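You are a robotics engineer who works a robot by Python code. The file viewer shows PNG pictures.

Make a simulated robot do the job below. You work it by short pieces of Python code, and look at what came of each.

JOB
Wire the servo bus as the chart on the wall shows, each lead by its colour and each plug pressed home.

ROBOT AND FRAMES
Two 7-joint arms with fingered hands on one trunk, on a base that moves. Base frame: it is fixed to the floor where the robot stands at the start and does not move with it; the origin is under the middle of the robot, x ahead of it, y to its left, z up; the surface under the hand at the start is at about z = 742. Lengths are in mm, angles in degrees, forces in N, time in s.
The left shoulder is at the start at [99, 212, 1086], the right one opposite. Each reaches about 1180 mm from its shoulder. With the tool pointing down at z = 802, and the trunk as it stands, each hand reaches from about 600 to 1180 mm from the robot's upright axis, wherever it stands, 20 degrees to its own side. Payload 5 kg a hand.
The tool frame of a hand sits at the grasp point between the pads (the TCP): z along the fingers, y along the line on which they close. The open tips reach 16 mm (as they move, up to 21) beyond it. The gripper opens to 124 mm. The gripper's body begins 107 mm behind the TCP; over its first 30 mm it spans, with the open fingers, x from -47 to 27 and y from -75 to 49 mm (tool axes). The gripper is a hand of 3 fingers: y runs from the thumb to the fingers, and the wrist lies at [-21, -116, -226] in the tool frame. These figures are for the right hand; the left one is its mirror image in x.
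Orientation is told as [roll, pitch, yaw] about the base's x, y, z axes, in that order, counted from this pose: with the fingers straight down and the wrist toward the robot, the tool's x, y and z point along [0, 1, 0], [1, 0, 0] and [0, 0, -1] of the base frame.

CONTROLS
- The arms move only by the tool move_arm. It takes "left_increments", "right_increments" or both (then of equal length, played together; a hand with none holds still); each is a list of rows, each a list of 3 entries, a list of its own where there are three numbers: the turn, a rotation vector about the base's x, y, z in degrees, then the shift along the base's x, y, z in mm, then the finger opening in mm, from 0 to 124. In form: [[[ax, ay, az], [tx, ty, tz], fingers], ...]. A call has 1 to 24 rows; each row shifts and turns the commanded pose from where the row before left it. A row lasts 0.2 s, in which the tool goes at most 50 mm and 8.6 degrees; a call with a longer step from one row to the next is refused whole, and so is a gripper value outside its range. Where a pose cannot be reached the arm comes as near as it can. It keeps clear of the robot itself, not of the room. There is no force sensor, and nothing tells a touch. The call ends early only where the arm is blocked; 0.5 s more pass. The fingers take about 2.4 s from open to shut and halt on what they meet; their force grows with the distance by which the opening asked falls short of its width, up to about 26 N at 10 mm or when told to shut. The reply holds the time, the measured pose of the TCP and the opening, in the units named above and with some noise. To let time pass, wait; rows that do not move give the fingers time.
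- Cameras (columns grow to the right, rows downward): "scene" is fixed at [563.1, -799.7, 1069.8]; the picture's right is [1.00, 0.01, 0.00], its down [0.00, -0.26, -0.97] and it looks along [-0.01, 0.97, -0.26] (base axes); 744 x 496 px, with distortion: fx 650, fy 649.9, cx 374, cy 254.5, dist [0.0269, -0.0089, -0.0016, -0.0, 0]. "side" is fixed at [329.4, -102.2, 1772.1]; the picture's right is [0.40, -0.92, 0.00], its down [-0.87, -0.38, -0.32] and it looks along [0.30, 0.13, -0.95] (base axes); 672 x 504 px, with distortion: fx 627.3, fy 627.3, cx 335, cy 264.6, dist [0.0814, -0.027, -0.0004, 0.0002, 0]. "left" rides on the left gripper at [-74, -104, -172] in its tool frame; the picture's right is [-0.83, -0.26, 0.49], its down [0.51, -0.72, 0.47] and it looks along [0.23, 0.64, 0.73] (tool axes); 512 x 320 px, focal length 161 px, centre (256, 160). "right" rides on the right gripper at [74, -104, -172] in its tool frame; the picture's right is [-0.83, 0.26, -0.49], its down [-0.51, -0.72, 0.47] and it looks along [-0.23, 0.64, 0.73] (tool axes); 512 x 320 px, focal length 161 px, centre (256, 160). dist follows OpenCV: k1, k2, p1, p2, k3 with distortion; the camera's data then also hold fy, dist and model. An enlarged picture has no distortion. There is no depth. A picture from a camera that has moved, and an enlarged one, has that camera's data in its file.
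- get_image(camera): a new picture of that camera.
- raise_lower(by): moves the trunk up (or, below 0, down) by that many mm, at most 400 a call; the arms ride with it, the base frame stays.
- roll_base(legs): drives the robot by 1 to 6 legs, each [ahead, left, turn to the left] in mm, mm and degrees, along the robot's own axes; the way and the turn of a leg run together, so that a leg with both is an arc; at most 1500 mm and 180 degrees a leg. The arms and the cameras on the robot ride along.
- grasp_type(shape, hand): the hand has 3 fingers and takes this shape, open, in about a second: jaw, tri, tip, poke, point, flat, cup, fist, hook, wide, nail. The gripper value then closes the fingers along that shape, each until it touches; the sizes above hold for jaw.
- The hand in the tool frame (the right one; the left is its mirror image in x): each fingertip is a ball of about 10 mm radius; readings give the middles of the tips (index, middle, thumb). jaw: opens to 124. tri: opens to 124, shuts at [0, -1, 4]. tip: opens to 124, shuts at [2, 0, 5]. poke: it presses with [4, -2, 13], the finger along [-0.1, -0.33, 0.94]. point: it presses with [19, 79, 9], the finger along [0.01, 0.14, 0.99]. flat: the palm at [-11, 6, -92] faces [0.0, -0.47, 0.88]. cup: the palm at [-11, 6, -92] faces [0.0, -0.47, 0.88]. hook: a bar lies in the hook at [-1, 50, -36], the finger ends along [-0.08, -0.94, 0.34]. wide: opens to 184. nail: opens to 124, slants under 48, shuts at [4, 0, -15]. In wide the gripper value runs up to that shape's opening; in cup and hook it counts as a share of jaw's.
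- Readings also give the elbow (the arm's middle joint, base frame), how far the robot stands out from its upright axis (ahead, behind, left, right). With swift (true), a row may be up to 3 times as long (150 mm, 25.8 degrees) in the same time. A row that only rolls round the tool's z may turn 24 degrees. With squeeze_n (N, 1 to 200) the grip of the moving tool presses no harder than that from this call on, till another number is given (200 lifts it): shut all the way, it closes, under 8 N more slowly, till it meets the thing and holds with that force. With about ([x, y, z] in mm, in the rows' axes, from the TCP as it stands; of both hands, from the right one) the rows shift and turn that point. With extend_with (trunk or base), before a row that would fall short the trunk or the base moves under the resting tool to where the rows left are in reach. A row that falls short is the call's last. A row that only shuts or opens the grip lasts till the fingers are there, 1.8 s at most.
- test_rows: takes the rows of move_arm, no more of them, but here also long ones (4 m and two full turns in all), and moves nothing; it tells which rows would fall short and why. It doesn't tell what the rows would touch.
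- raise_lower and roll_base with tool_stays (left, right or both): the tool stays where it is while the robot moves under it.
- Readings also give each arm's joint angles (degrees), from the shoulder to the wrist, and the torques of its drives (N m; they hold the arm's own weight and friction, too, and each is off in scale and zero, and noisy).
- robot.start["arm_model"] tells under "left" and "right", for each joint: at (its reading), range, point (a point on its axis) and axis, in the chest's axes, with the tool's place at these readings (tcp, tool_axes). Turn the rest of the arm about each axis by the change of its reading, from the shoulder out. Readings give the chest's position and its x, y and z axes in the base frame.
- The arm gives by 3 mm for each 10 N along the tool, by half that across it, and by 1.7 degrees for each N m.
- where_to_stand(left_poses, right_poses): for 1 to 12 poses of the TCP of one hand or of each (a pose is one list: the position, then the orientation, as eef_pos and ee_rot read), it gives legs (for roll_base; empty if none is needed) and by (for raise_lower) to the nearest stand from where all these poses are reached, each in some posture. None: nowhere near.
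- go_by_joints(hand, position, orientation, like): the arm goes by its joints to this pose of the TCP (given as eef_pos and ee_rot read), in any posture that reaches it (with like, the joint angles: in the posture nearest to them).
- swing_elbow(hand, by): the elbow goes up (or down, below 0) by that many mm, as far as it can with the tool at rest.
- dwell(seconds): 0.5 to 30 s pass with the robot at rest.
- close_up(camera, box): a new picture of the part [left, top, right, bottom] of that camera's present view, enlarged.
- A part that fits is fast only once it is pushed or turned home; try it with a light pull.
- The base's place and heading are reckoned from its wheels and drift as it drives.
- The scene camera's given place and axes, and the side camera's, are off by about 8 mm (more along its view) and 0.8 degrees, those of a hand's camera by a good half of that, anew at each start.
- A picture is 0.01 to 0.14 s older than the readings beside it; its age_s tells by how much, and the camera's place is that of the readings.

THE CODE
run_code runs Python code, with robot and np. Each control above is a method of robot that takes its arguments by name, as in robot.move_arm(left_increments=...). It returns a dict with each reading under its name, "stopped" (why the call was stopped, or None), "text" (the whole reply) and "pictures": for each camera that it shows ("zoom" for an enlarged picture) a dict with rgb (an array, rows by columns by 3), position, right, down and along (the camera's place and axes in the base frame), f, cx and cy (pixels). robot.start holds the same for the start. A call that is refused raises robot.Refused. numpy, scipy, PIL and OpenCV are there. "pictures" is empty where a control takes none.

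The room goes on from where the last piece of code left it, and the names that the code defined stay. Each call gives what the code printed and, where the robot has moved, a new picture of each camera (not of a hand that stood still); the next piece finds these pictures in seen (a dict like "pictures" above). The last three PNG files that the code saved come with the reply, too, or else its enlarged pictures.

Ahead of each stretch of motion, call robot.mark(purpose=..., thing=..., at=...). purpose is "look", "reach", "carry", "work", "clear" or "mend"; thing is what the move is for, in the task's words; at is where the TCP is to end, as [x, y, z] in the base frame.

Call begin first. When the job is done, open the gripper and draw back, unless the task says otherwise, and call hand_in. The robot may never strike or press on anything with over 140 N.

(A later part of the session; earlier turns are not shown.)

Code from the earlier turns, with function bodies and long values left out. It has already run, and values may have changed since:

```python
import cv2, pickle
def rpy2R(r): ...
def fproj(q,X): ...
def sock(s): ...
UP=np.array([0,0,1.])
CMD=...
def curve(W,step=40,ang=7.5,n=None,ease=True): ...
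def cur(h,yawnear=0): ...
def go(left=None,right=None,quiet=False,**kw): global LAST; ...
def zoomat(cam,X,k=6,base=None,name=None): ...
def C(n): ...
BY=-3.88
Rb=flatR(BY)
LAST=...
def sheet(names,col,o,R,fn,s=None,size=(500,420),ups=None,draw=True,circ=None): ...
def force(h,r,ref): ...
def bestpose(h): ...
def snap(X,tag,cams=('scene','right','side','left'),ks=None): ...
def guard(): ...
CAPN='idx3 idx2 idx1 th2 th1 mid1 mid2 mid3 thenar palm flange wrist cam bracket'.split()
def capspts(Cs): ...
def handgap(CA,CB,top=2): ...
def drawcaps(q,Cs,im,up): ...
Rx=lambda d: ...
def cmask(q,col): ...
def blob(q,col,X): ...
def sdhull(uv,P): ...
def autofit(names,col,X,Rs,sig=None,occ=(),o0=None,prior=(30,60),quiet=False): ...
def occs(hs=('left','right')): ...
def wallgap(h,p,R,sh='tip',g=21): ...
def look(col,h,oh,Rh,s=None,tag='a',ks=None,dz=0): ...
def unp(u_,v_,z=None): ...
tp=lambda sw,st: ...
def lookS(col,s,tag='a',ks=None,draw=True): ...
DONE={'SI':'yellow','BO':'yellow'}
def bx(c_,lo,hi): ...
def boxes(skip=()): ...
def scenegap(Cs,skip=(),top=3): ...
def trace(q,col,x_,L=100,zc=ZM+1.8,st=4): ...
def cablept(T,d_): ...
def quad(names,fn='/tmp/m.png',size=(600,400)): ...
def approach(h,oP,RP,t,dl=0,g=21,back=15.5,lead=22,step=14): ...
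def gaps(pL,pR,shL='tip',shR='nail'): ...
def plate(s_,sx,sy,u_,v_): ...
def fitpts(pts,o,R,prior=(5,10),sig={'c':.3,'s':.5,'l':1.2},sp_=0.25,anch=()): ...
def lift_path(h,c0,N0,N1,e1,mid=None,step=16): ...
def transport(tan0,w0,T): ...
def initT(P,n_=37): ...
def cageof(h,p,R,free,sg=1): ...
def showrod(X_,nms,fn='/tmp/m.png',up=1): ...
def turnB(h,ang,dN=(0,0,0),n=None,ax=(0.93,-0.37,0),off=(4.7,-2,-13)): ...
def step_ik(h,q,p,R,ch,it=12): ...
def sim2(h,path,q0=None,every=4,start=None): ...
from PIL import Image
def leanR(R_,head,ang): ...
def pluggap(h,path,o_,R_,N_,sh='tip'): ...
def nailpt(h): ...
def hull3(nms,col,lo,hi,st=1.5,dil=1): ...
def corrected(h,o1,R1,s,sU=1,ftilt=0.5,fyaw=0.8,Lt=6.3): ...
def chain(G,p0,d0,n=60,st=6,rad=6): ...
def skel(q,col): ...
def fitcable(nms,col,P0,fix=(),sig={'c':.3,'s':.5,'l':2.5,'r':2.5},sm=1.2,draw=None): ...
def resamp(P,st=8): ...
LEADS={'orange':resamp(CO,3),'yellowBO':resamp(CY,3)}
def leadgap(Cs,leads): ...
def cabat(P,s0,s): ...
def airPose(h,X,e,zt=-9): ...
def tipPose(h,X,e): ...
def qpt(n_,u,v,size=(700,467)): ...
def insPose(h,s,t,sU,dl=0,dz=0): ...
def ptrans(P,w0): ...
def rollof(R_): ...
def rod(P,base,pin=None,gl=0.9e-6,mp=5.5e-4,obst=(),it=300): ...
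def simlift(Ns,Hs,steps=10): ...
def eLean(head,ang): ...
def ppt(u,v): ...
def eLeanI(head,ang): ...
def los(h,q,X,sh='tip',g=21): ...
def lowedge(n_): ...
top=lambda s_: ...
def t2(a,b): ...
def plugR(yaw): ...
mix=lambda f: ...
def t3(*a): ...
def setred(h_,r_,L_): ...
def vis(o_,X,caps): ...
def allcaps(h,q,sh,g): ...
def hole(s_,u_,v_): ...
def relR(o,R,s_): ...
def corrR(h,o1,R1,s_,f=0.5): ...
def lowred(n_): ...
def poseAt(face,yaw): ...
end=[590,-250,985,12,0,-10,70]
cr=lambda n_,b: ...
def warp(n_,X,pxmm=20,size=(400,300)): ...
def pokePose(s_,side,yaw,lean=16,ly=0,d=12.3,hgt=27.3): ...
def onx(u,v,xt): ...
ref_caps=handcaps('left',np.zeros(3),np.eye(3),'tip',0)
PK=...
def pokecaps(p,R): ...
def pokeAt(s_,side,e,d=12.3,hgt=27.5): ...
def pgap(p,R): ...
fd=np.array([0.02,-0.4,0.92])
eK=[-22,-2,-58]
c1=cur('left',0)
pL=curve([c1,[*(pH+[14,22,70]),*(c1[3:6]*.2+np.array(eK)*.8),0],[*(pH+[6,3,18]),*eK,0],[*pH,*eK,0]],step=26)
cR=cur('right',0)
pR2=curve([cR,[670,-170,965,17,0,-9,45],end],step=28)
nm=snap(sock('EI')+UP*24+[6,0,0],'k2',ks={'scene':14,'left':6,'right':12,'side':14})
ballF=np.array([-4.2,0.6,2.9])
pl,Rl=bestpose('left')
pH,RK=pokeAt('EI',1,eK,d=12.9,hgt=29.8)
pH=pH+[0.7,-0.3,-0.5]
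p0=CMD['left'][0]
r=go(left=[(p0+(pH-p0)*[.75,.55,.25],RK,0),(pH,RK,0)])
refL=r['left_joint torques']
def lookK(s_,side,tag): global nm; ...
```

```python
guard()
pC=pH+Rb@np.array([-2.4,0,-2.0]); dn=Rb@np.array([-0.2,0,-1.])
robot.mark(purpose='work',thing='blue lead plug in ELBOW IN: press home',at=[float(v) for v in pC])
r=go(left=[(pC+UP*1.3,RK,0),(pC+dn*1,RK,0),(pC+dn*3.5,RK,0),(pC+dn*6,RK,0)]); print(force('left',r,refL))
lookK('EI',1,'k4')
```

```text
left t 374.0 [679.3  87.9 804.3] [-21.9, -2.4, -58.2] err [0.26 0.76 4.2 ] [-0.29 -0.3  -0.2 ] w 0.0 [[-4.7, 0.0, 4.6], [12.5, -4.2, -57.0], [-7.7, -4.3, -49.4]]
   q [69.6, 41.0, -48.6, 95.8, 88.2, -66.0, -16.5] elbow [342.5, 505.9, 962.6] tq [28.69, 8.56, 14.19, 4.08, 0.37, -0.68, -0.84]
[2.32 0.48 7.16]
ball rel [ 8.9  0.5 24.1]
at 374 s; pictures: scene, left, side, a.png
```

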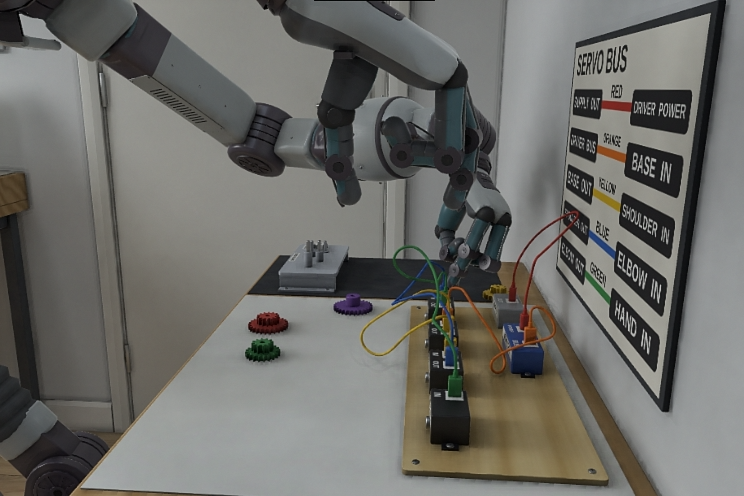

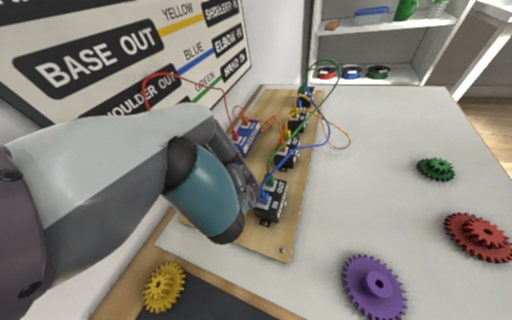

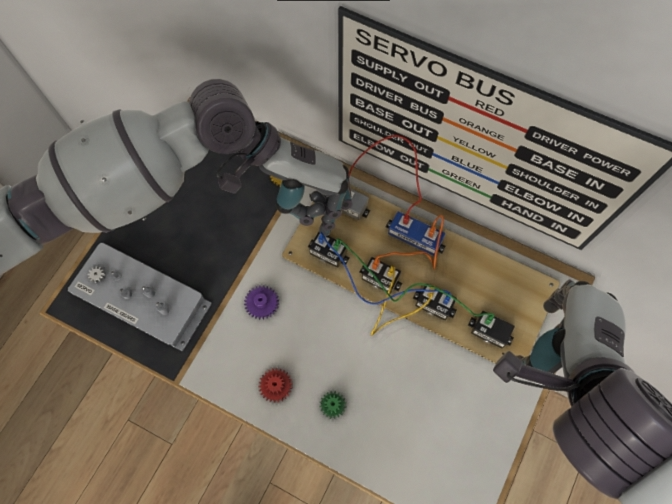

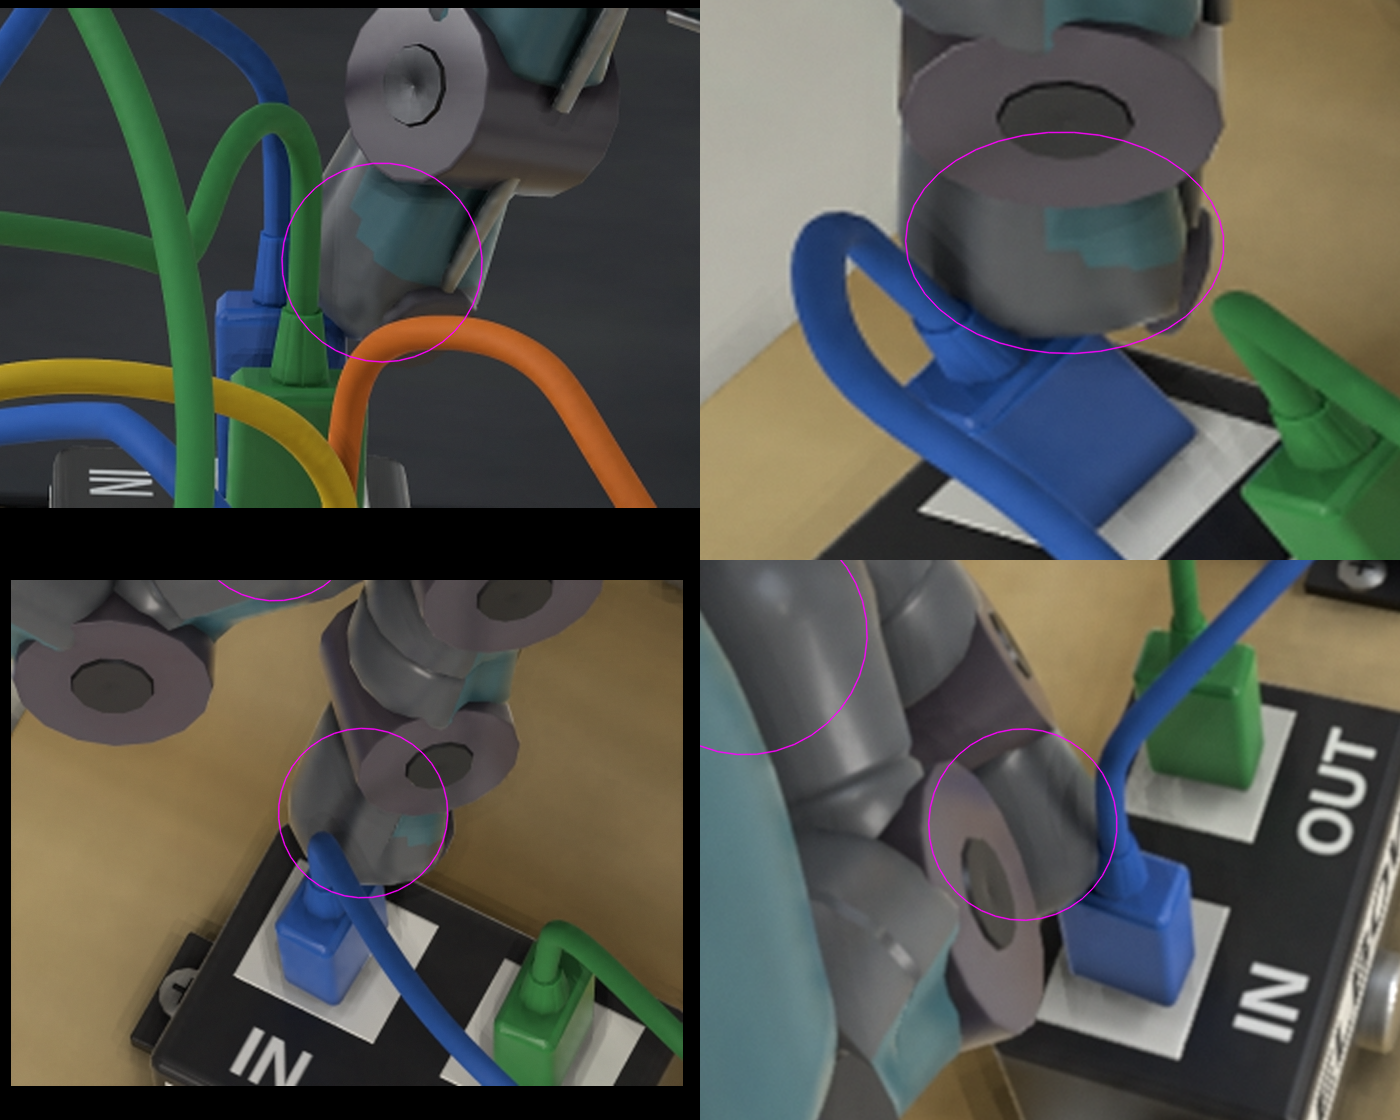

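```python
guard()
p6=pC+dn*6
r=go(left=[(p6+Rb@np.array([-0.05*z_,0,-z_]),RK,0) for z_ in(2.5,5,6.5)]); print(force('left',r,refL))
lookK('EI',1,'k5')
def topv(n_,col,box):
    m=cmask(C(n_),col)[box[1]:box[3],box[0]:box[2]]; return box[1]+np.median(np.argmax(m>0,axis=0))
X=sock('EI')+Rb@np.array([-4.6,3,20]); u,v=fproj(C('c_k5'),X)[0].astype(int); print([topv(n_,'blue',(u-4,v-25,u+5,v+30)) for n_ in('c_k3','c_k4','c_k5')],v)
```

```text
left t 375.1 [680.1  88.4 802.4] [-22.1, -2.6, -58.0] err [1.39 1.24 8.8 ] [-0.56 -0.23 -0.  ] w 0.0 [[-6.1, 1.7, 4.2], [12.5, -4.2, -57.0], [-7.7, -4.3, -49.4]]
   q [69.4, 40.9, -48.5, 95.6, 88.2, -65.8, -16.8] elbow [343.2, 503.8, 963.5] tq [22.65, 9.51, 9.43, 3.41, -0.11, -1.92, -1.02]
[ 7.04 -0.29 13.8 ]
ball rel [ 9.7 -2.1 23.1]
[np.float64(281.0), np.float64(282.0), np.float64(285.0)] 280
at 375 s; pictures: scene, side, a.png
```

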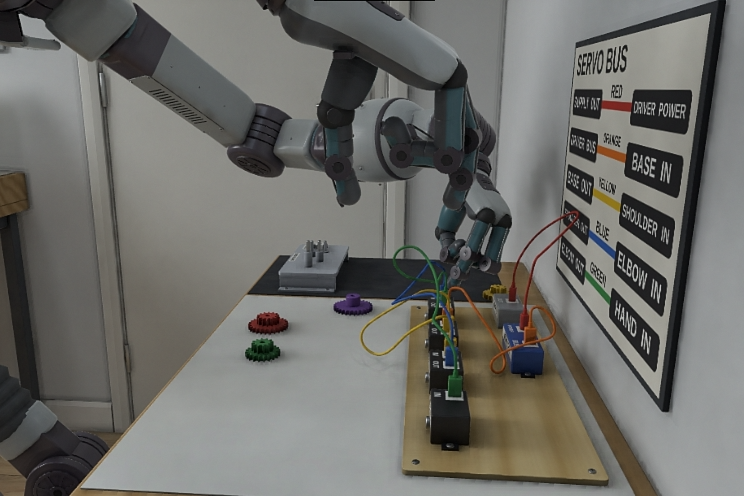

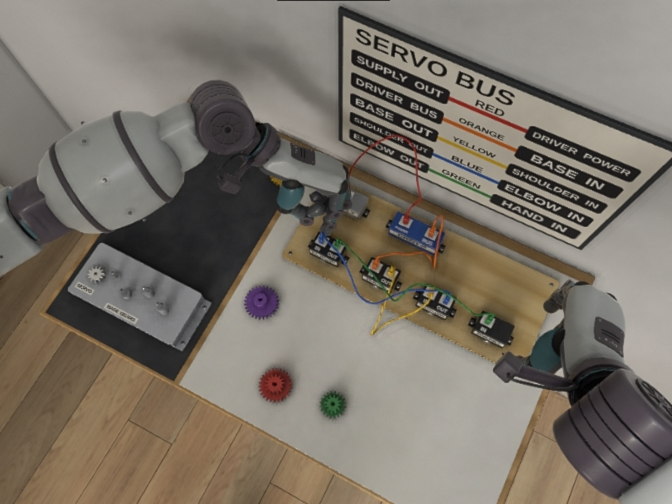

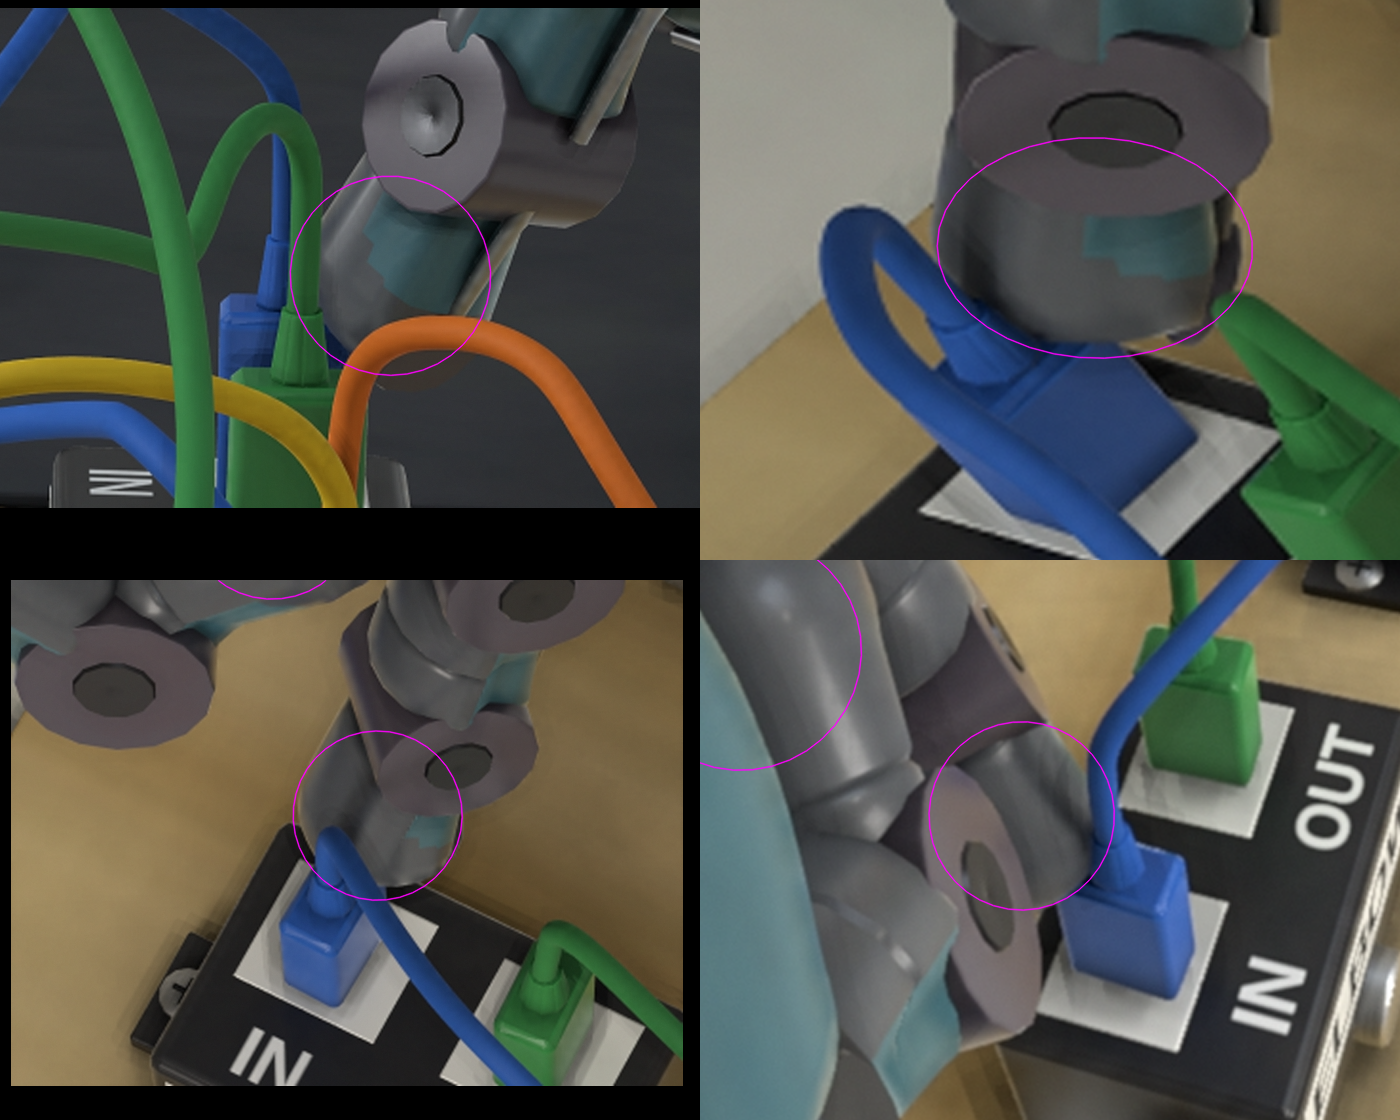

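```python
guard()
off=pH-pokeAt('EI',1,eK,d=12.9,hgt=29.8)[0]
def PKp(s_,side,e,d,hgt,dy=0): return pokeAt(s_,side,e,d=d,hgt=hgt)[0]+off+Rb[:,1]*dy
c1=cur('left',-58); pH2=PKp('EO',1,eK,11.2,29.5,0.7)
pL=curve([c1,[*(pC+UP*1),*eK,0],[*PKp('EI',1,eK,15,34,-6),*eK,0],[*PKp('EO',1,eK,14,34,5),*eK,0],[*pH2,*eK,0]],step=10)
print(len(pL),[pgap(p,R)[0][0] for p,R,g in pL])
robot.mark(purpose='reach',thing='green lead plug in ELBOW OUT: press home',at=[float(v) for v in pH2])
r=go(left=pL); refL=r['left_joint torques']; lookK('EO',1,'k6')
X=sock('EI')+Rb@np.array([-4.6,3,20]); u,v=fproj(C('c_k6'),X)[0].astype(int); print('EI top now',topv('c_k6','blue',(u-4,v-25,u+5,v+30))-v,'(before +1, pressed +5)')
```

```text
6 [7, 10, 14, 8, 4, 0]
left t 377.3 [679.3  61.8 807.6] [-22.0, -2.3, -58.1] err [ 0.27  2.08 -0.19] [-0.25 -0.16 -0.1 ] w 0.0 [[-3.5, 0.4, 4.0], [12.5, -4.2, -57.0], [-8.5, -5.3, -49.5]]
   q [70.3, 38.9, -49.3, 96.4, 86.1, -66.1, -13.8] elbow [351.7, 491.0, 957.9] tq [34.71, 7.23, 17.91, 5.43, 1.07, 0.45, -0.65]
ball rel [11.4  2.  27.6]
EI top now 1.0 (before +1, pressed +5)
at 377 s; pictures: scene, left, side, a.png
```

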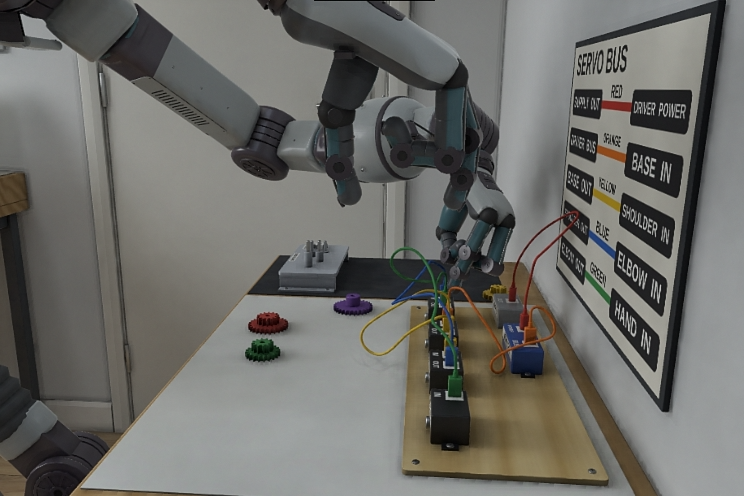

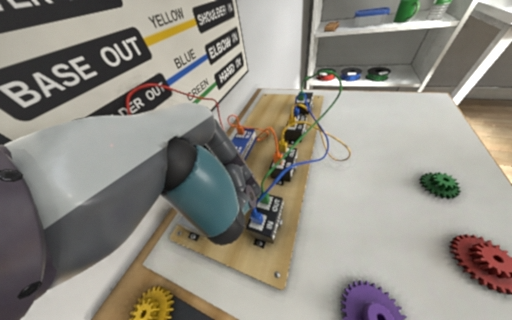

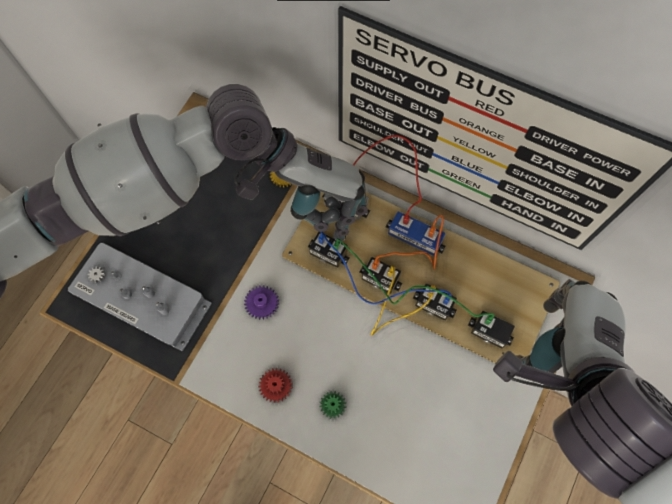

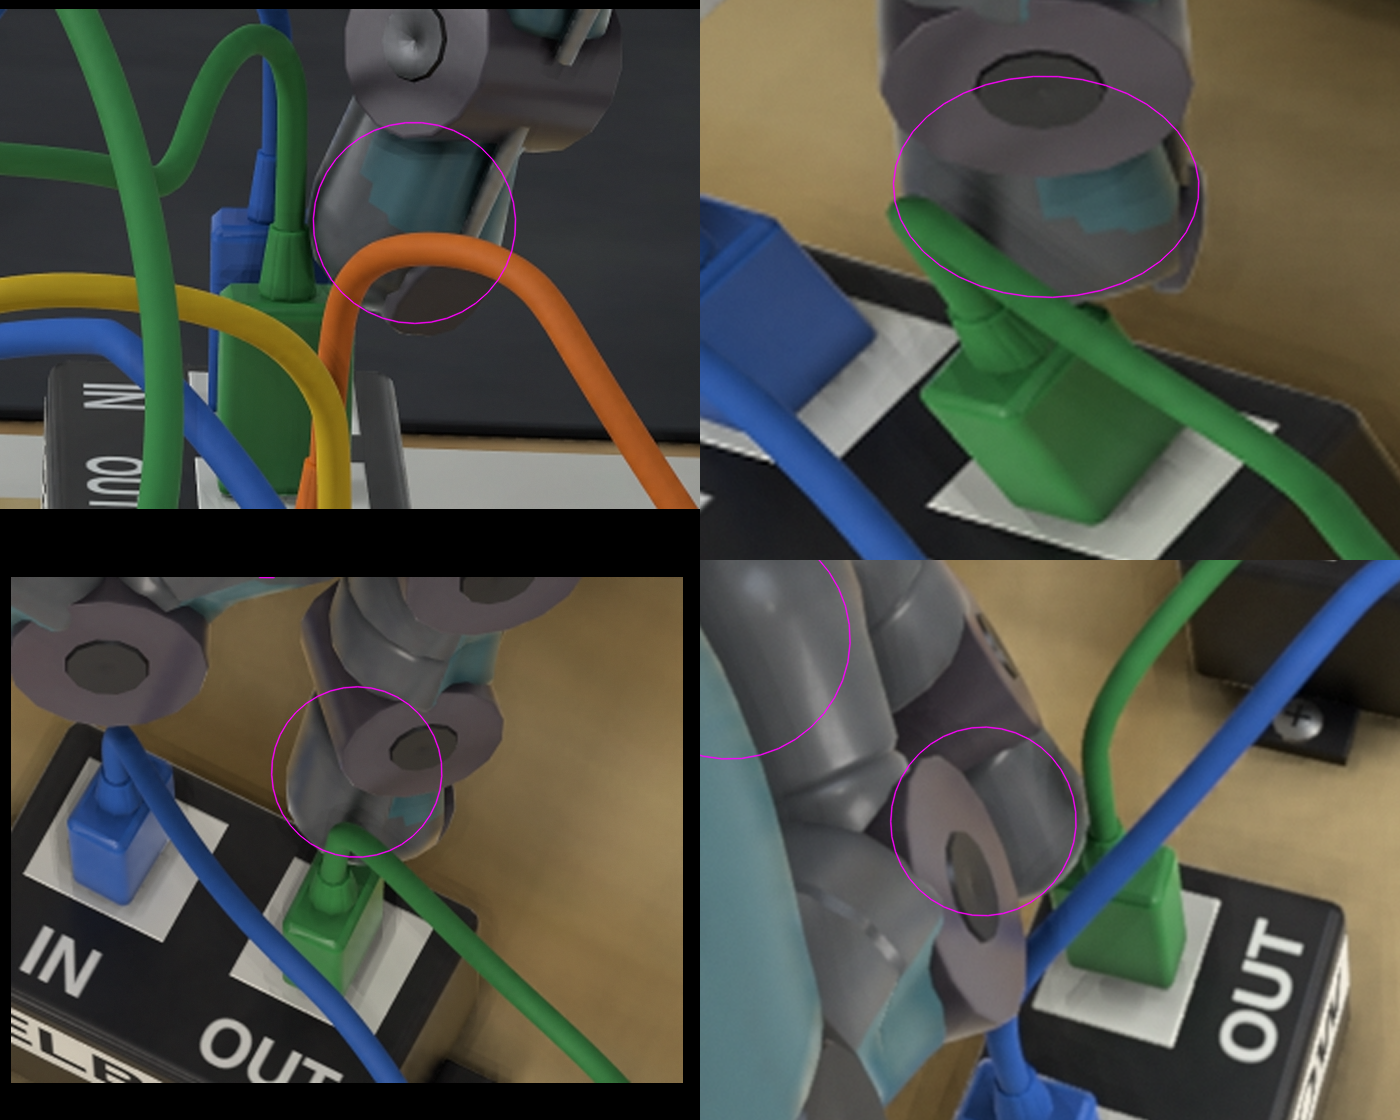

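```python
guard()
def foot(tags,s_):
    ims=[]
    for n_ in tags:
        X=sock(s_); im=warp(n_,X,30,(560,760)).copy() if False else None
        qc=C(n_); s1_=qc['f']/((X-qc['position'])@qc['along']); c=fproj(qc,X)[0]; k_=26/s1_
        im=cv2.warpAffine(qc['rgb'],np.array([[k_,0,260-k_*c[0]],[0,k_,720-k_*c[1]]]),(520,860),flags=cv2.INTER_CUBIC)
        T=lambda P:tuple(np.round((fproj(qc,X+Rb@np.array(P,float))[0]-c)*k_+[260,720]).astype(int).tolist())
        for z_,col in((0,(255,0,255)),(1.0,(255,255,255))):
            for a in(-7.5,-3.5,0,3.5,6.5): cv2.line(im,T((a,-4,z_)),T((a+1,-4,z_)),col,1)
        cv2.line(im,T((-8,3.1,20)),T((-4,3.1,20)),(255,0,255),1); cv2.line(im,T((-3.5,0,26.6)),T((-2,0,26.6)),(255,0,255),1)
        cv2.putText(im,n_,(5,30),0,1,(255,255,255),2); ims.append(im)
    Image.fromarray(np.hstack(ims)).save('b.png')
zoomat('scene',sock('EO')+UP*13,14,name='c_EOa')
p0=CMD['left'][0]; robot.mark(purpose='work',thing='green lead plug in ELBOW OUT: press home',at=[float(v) for v in p0-UP*3])
r=go(left=[(p0+Rb@np.array([-min(0.2*z_,1.0+0.04*z_),0,-z_]),RK,0) for z_ in(2,5,8,11,13)]); print(force('left',r,refL))
lookK('EO',1,'k7'); zoomat('scene',sock('EO')+UP*13,14,name='c_EOb'); foot(['c_EOa','c_EOb'],'EO')
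```

```text
left t 378.8 [678.5  62.1 796.3] [-22.1, -2.3, -58.1] err [0.99 2.27 1.51] [-0.31 -0.07 -0.1 ] w 0.0 [[-4.1, 2.7, 4.7], [12.5, -4.2, -57.0], [-8.1, -4.1, -50.1]]
   q [69.5, 38.7, -49.4, 95.7, 85.8, -65.4, -14.7] elbow [352.6, 489.8, 951.8] tq [32.08, 6.29, 14.63, 5.71, 1.05, -0.46, -0.6]
[2.88 1.42 3.19]
ball rel [12.1  0.6 15.7]
at 379 s; pictures: scene, left, side, a.png, b.png
```

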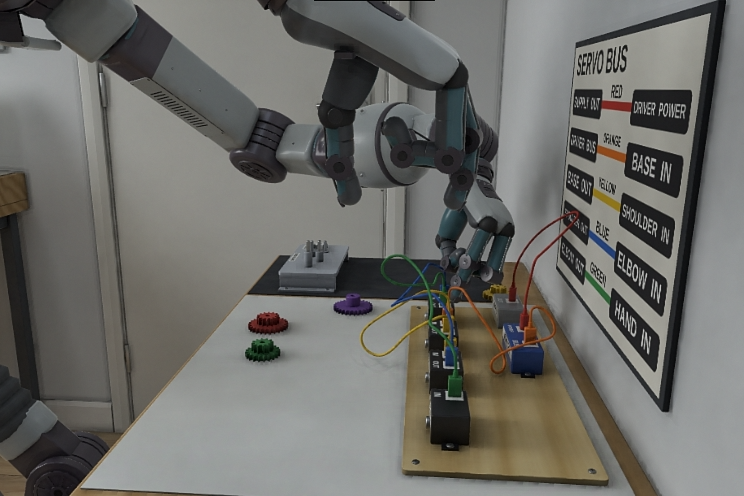

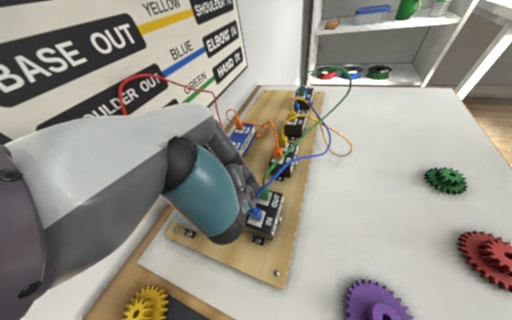

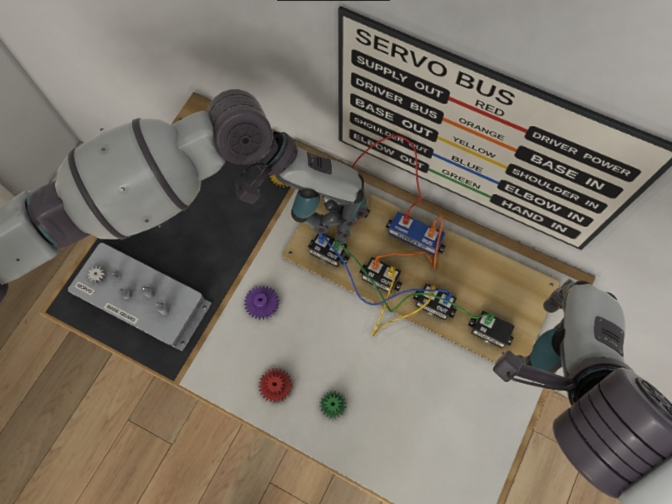

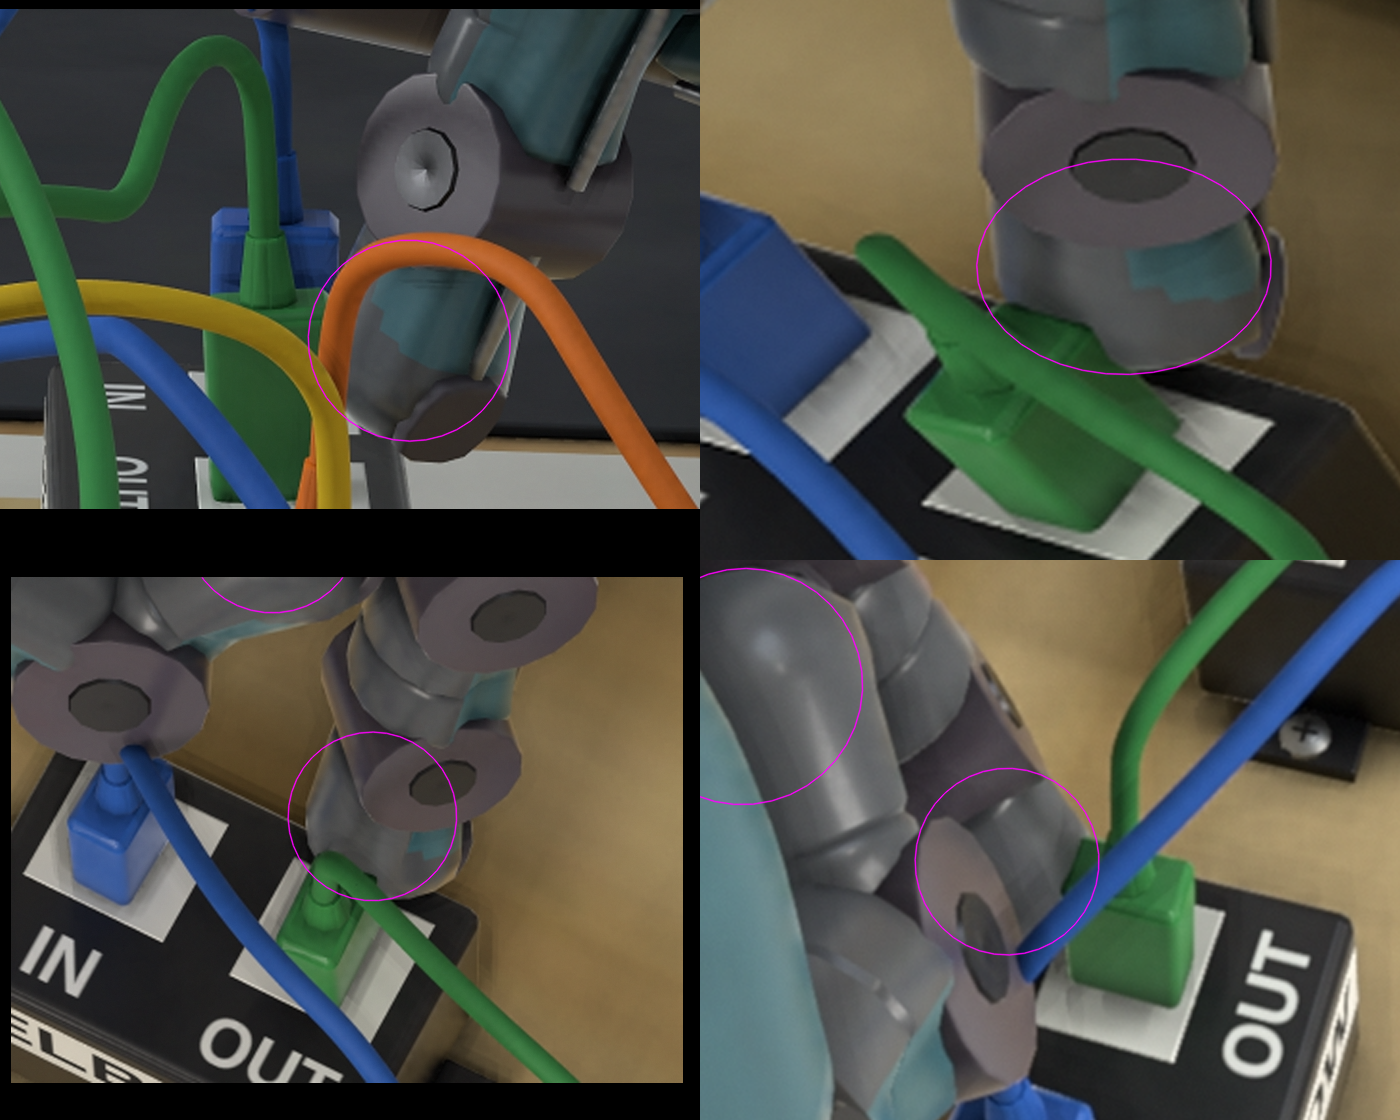

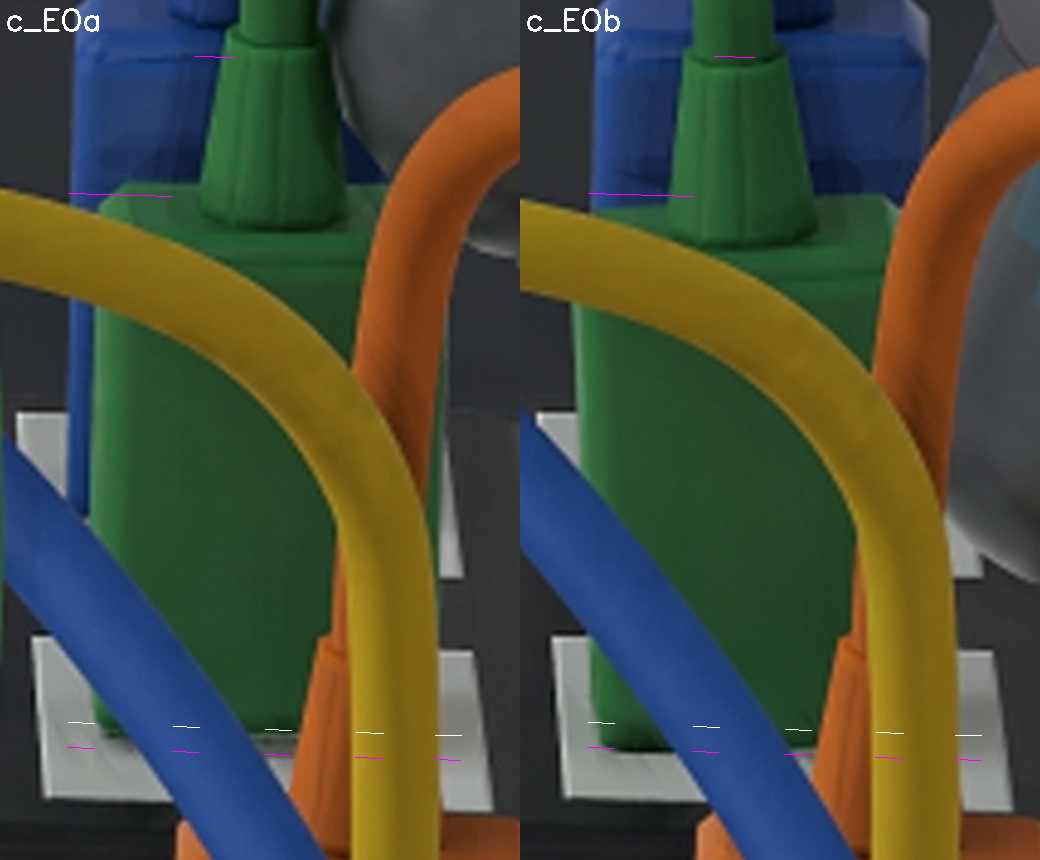

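```python
guard()
p0=CMD['left'][0]; pU=PKp('EO',1,eK,19,36,0)
robot.mark(purpose='clear',thing='green lead plug in ELBOW OUT',at=[float(v) for v in pU])
r=go(left=[(p0+Rb@np.array([4,0,0.]),RK,0),(p0+Rb@np.array([8,0,1.5]),RK,0),(p0+Rb@np.array([9.5,0,10]),RK,0),(pU,RK,0)])
zoomat('scene',sock('EO')+UP*13,14,name='c_EOc'); foot(['c_EOa','c_EOb','c_EOc'],'EO')
```

```text
left t 380.2 [687.   59.7 815.2] [-22.1, -2.1, -58.2] err [0.24 1.2  0.91] [-0.14  0.03 -0.2 ] w 0.0 [[-5.5, 0.6, 4.7], [12.5, -4.2, -57.0], [-7.9, -5.4, -50.3]]
   q [71.6, 38.4, -49.8, 95.3, 86.5, -66.3, -13.8] elbow [361.2, 489.1, 961.7] tq [36.13, 6.19, 17.74, 5.22, 1.06, 0.33, -0.63]
at 380 s; pictures: scene, left, side, b.png
```

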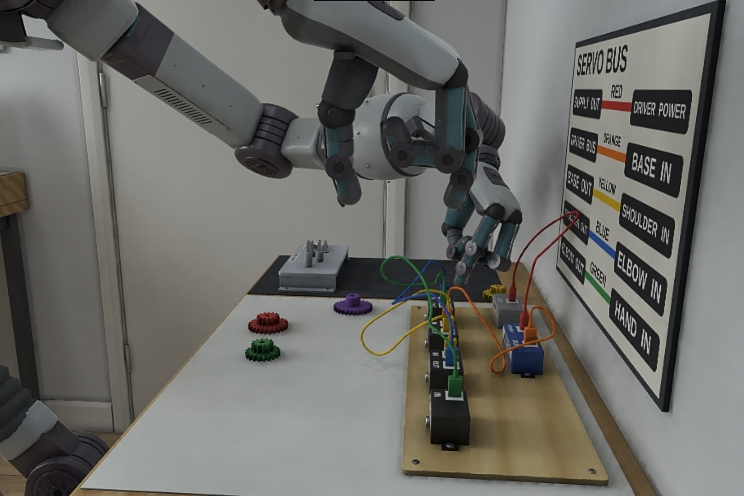

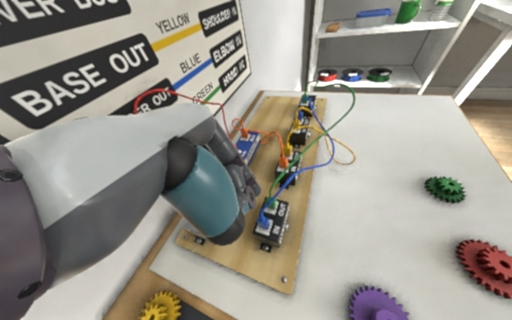

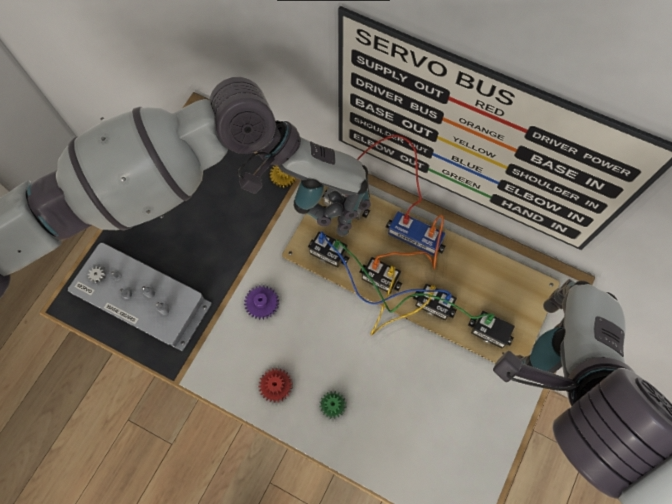

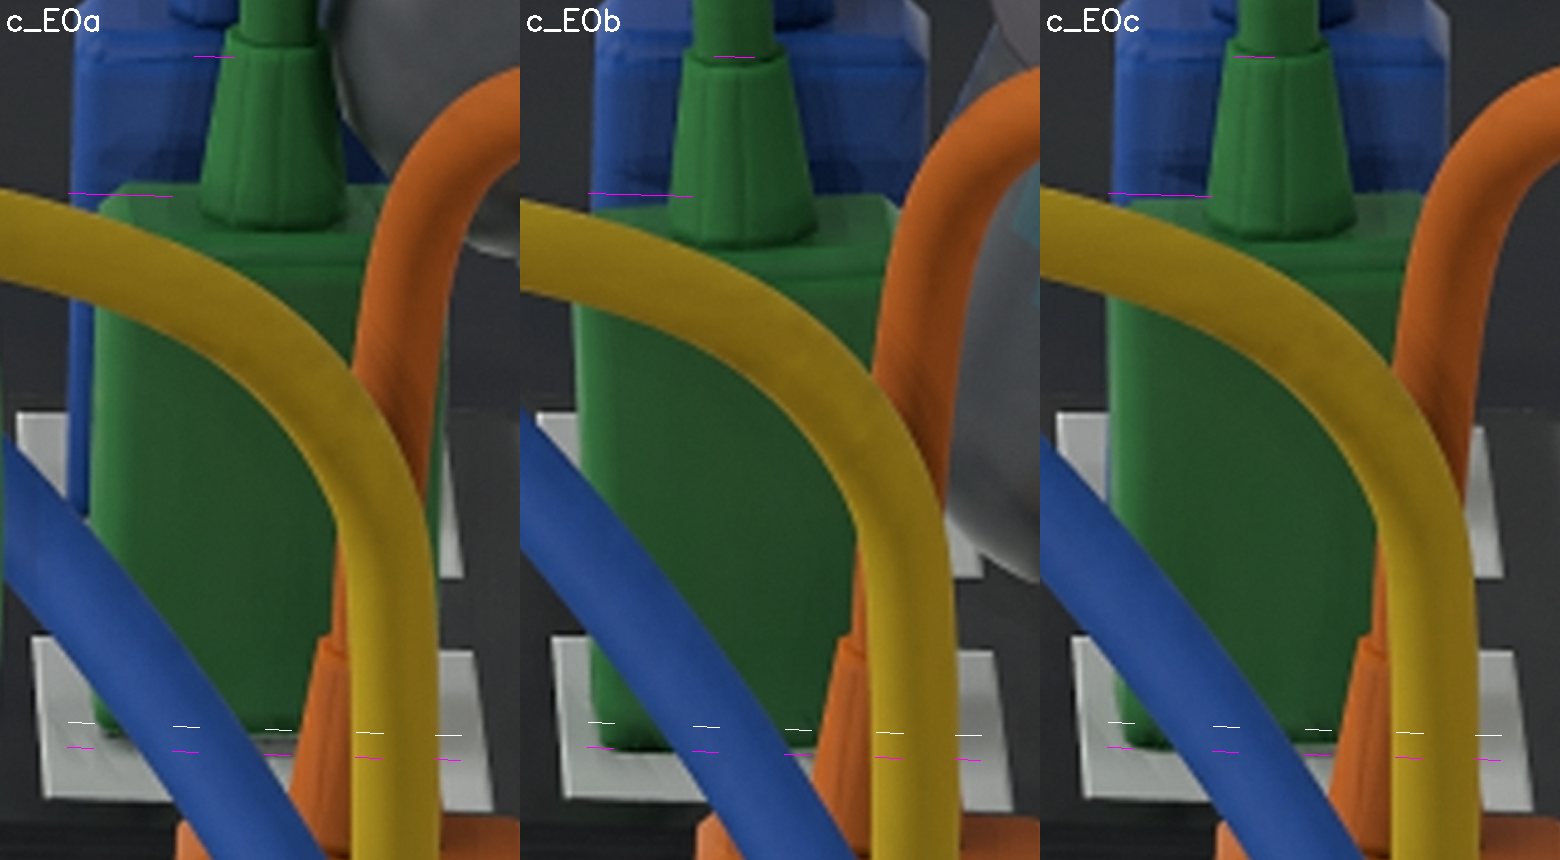

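```python
guard()
def pgap0(p,R):
    P,r1,I=capspts(pokecaps(p,R)); out=[]
    for n_,L in LEADS.items():
        d=np.linalg.norm(P[:,None]-L[None],axis=2).min(1)-r1-1.8; j=d.argmin(); out.append((round(d[j]),n_,CAPN[I[j]]))
    return sorted(out)[0]
for e_ in([15,-20,-88],[20,-15,-88],[10,-20,-80],[20,-10,-90],[10,-15,-88]):
    p_,R_=pokeAt('BUS',-1,e_,d=10.5,hgt=24); print(e_,pgap(p_,R_),scenegap(pokecaps(p_,R_),top=3))
eU=[15,-17,-88]; c1=cur('left',-58); pH3,RU=pokeAt('BUS',-1,eU,d=12.5,hgt=31.5); pH3=pH3+off
pL=curve([c1,[702,40,850,-14,-5,-64,0],[718,-40,862,8,-14,-82,0],[*(pH3+[-6,3,20]),*eU,0],[*pH3,*eU,0]],step=22)
print([pgap0(p,R) for p,R,g in pL]); sim2('left',pL,every=30); print(min(gaps(pL,[CMD['right']],'tip','tip')))
```

```text
[15, -20, -88] [(2, 'oloop', 'idx2'), (11, 'orange', 'idx2')] [(-4, 'pBUS', 'idx3'), (-2, 'bBUS', 'idx3'), (14, 'drv', 'idx3')]
[20, -15, -88] [(4, 'oloop', 'idx2'), (10, 'orange', 'idx2')] [(-4, 'pBUS', 'idx3'), (-2, 'bBUS', 'idx3'), (14, 'drv', 'idx3')]
[10, -20, -80] [(1, 'oloop', 'idx2'), (11, 'orange', 'th1')] [(-4, 'pBUS', 'idx3'), (-2, 'bBUS', 'idx3'), (14, 'drv', 'idx3')]
[20, -10, -90] [(4, 'oloop', 'idx2'), (10, 'orange', 'idx2')] [(-4, 'pBUS', 'idx3'), (-2, 'bBUS', 'idx3'), (14, 'drv', 'idx3')]
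[10, -15, -88] [(1, 'oloop', 'idx2'), (12, 'orange', 'idx2')] [(-4, 'pBUS', 'idx3'), (-2, 'bBUS', 'idx3'), (14, 'drv', 'idx3')]
[(15, 'green', 'idx3'), (28, 'green', 'idx3'), (40, 'green', 'idx3'), (40, 'red', 'mid1'), (40, 'orange', 'idx3'), (34, 'orange', 'idx3'), (34, 'orange', 'idx3'), (30, 'orange', 'idx3'), (14, 'oloop', 'idx3'), (3, 'oloop', 'idx3'), (0, 'oloop', 'idx3')]
0 [691.  55. 825.] [ 73.  38. -50.  96.  86. -67. -14.] elb [367. 486. 967.] (105, 79) 0.0
10 [741. -77. 812.] [ 72.  28. -54.  95.  77. -51. -49.] elb [392. 412. 931.] (64, 86) 0.0
left worst (table, wall) [64 77] miss 0.0 joint step 5
163
at 380 s; pictures: none, as the robot has not moved
```

```python
guard()
robot.mark(purpose='reach',thing='orange lead plug in DRIVER BUS: press home',at=[float(v) for v in pH3])
r=go(left=pL); refL=r['left_joint torques']; lookK('BUS',-1,'k8'); zoomat('scene',sock('BUS')+UP*13,13,name='c_BUa')
```

```text
left t 382.9 [738.  -76.7 813.2] [14.9, -17.3, -88.0] err [-2.6   0.61  0.81] [-0.3   0.09 -0.03] w 0.0 [[-5.5, 0.6, 4.7], [12.5, -4.2, -57.0], [-7.9, -5.4, -50.3]]
   q [71.4, 28.2, -53.2, 94.9, 76.9, -50.6, -48.9] elbow [390.0, 411.1, 930.6] tq [36.95, 1.37, 16.97, 6.97, 0.75, 0.89, -0.46]
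ball rel [-14.8  -0.4  29.2]
at 383 s; pictures: scene, left, side, a.png
```

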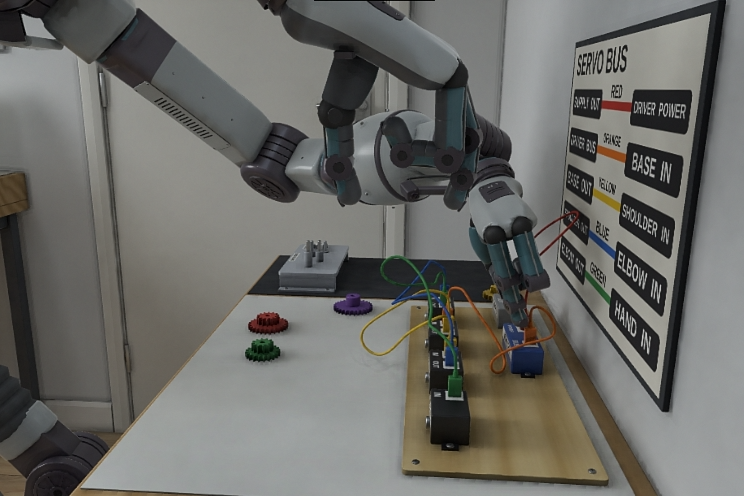

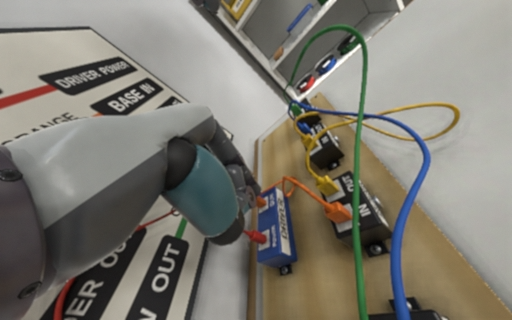

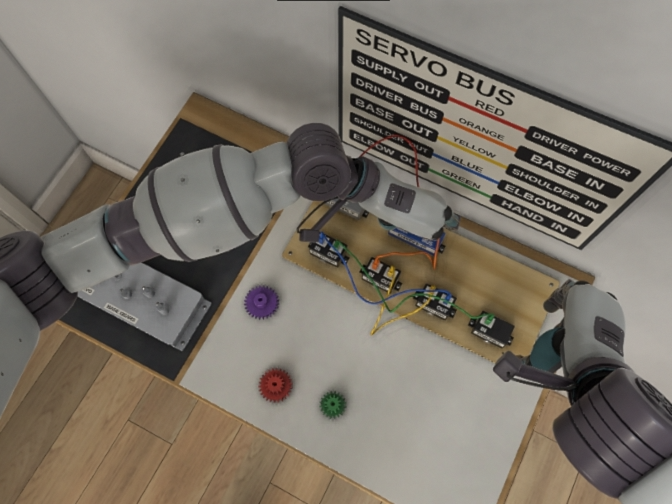

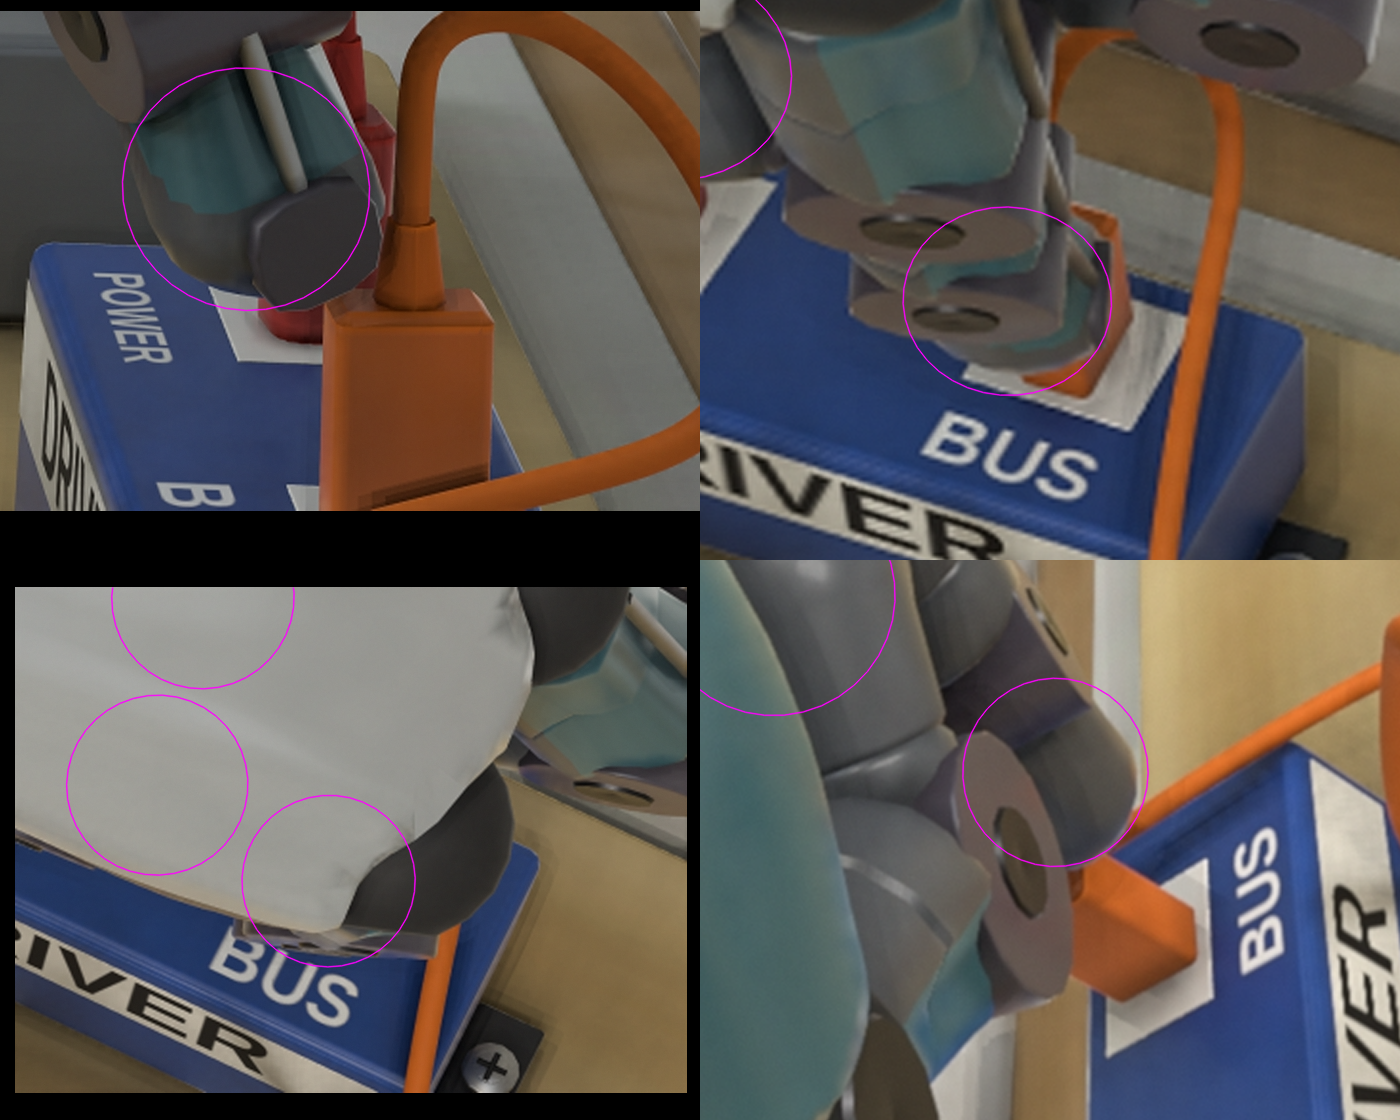

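```python
guard()
p0=CMD['left'][0]; robot.mark(purpose='work',thing='orange lead plug in DRIVER BUS: press home',at=[float(v) for v in p0-UP*4])
r=go(left=[(p0+Rb@np.array([x_,0.6,-z_]),RU,0) for x_,z_ in((1.5,1.2),(2.8,3.5),(3.9,6),(4.5,8))]); print(force('left',r,refL))
lookK('BUS',-1,'k9'); zoomat('scene',sock('BUS')+UP*13,13,name='c_BUb'); foot(['c_BUa','c_BUb'],'BUS')
```

```text
left t 384.1 [743.5 -76.2 808.6] [15.0, -17.4, -88.0] err [-1.63  0.81  4.21] [-0.4  -0.01 -0.  ] w 0.0 [[-3.3, 2.4, 4.0], [12.5, -4.2, -57.0], [-7.9, -5.4, -50.3]]
   q [71.4, 27.8, -53.2, 93.6, 77.4, -50.4, -50.1] elbow [394.3, 410.2, 930.4] tq [34.95, 2.62, 15.33, 4.79, 0.02, 0.37, -0.62]
[-1.75  0.    4.35]
ball rel [-7.  -1.1 26.8]
at 384 s; pictures: scene, left, side, a.png, b.png
```

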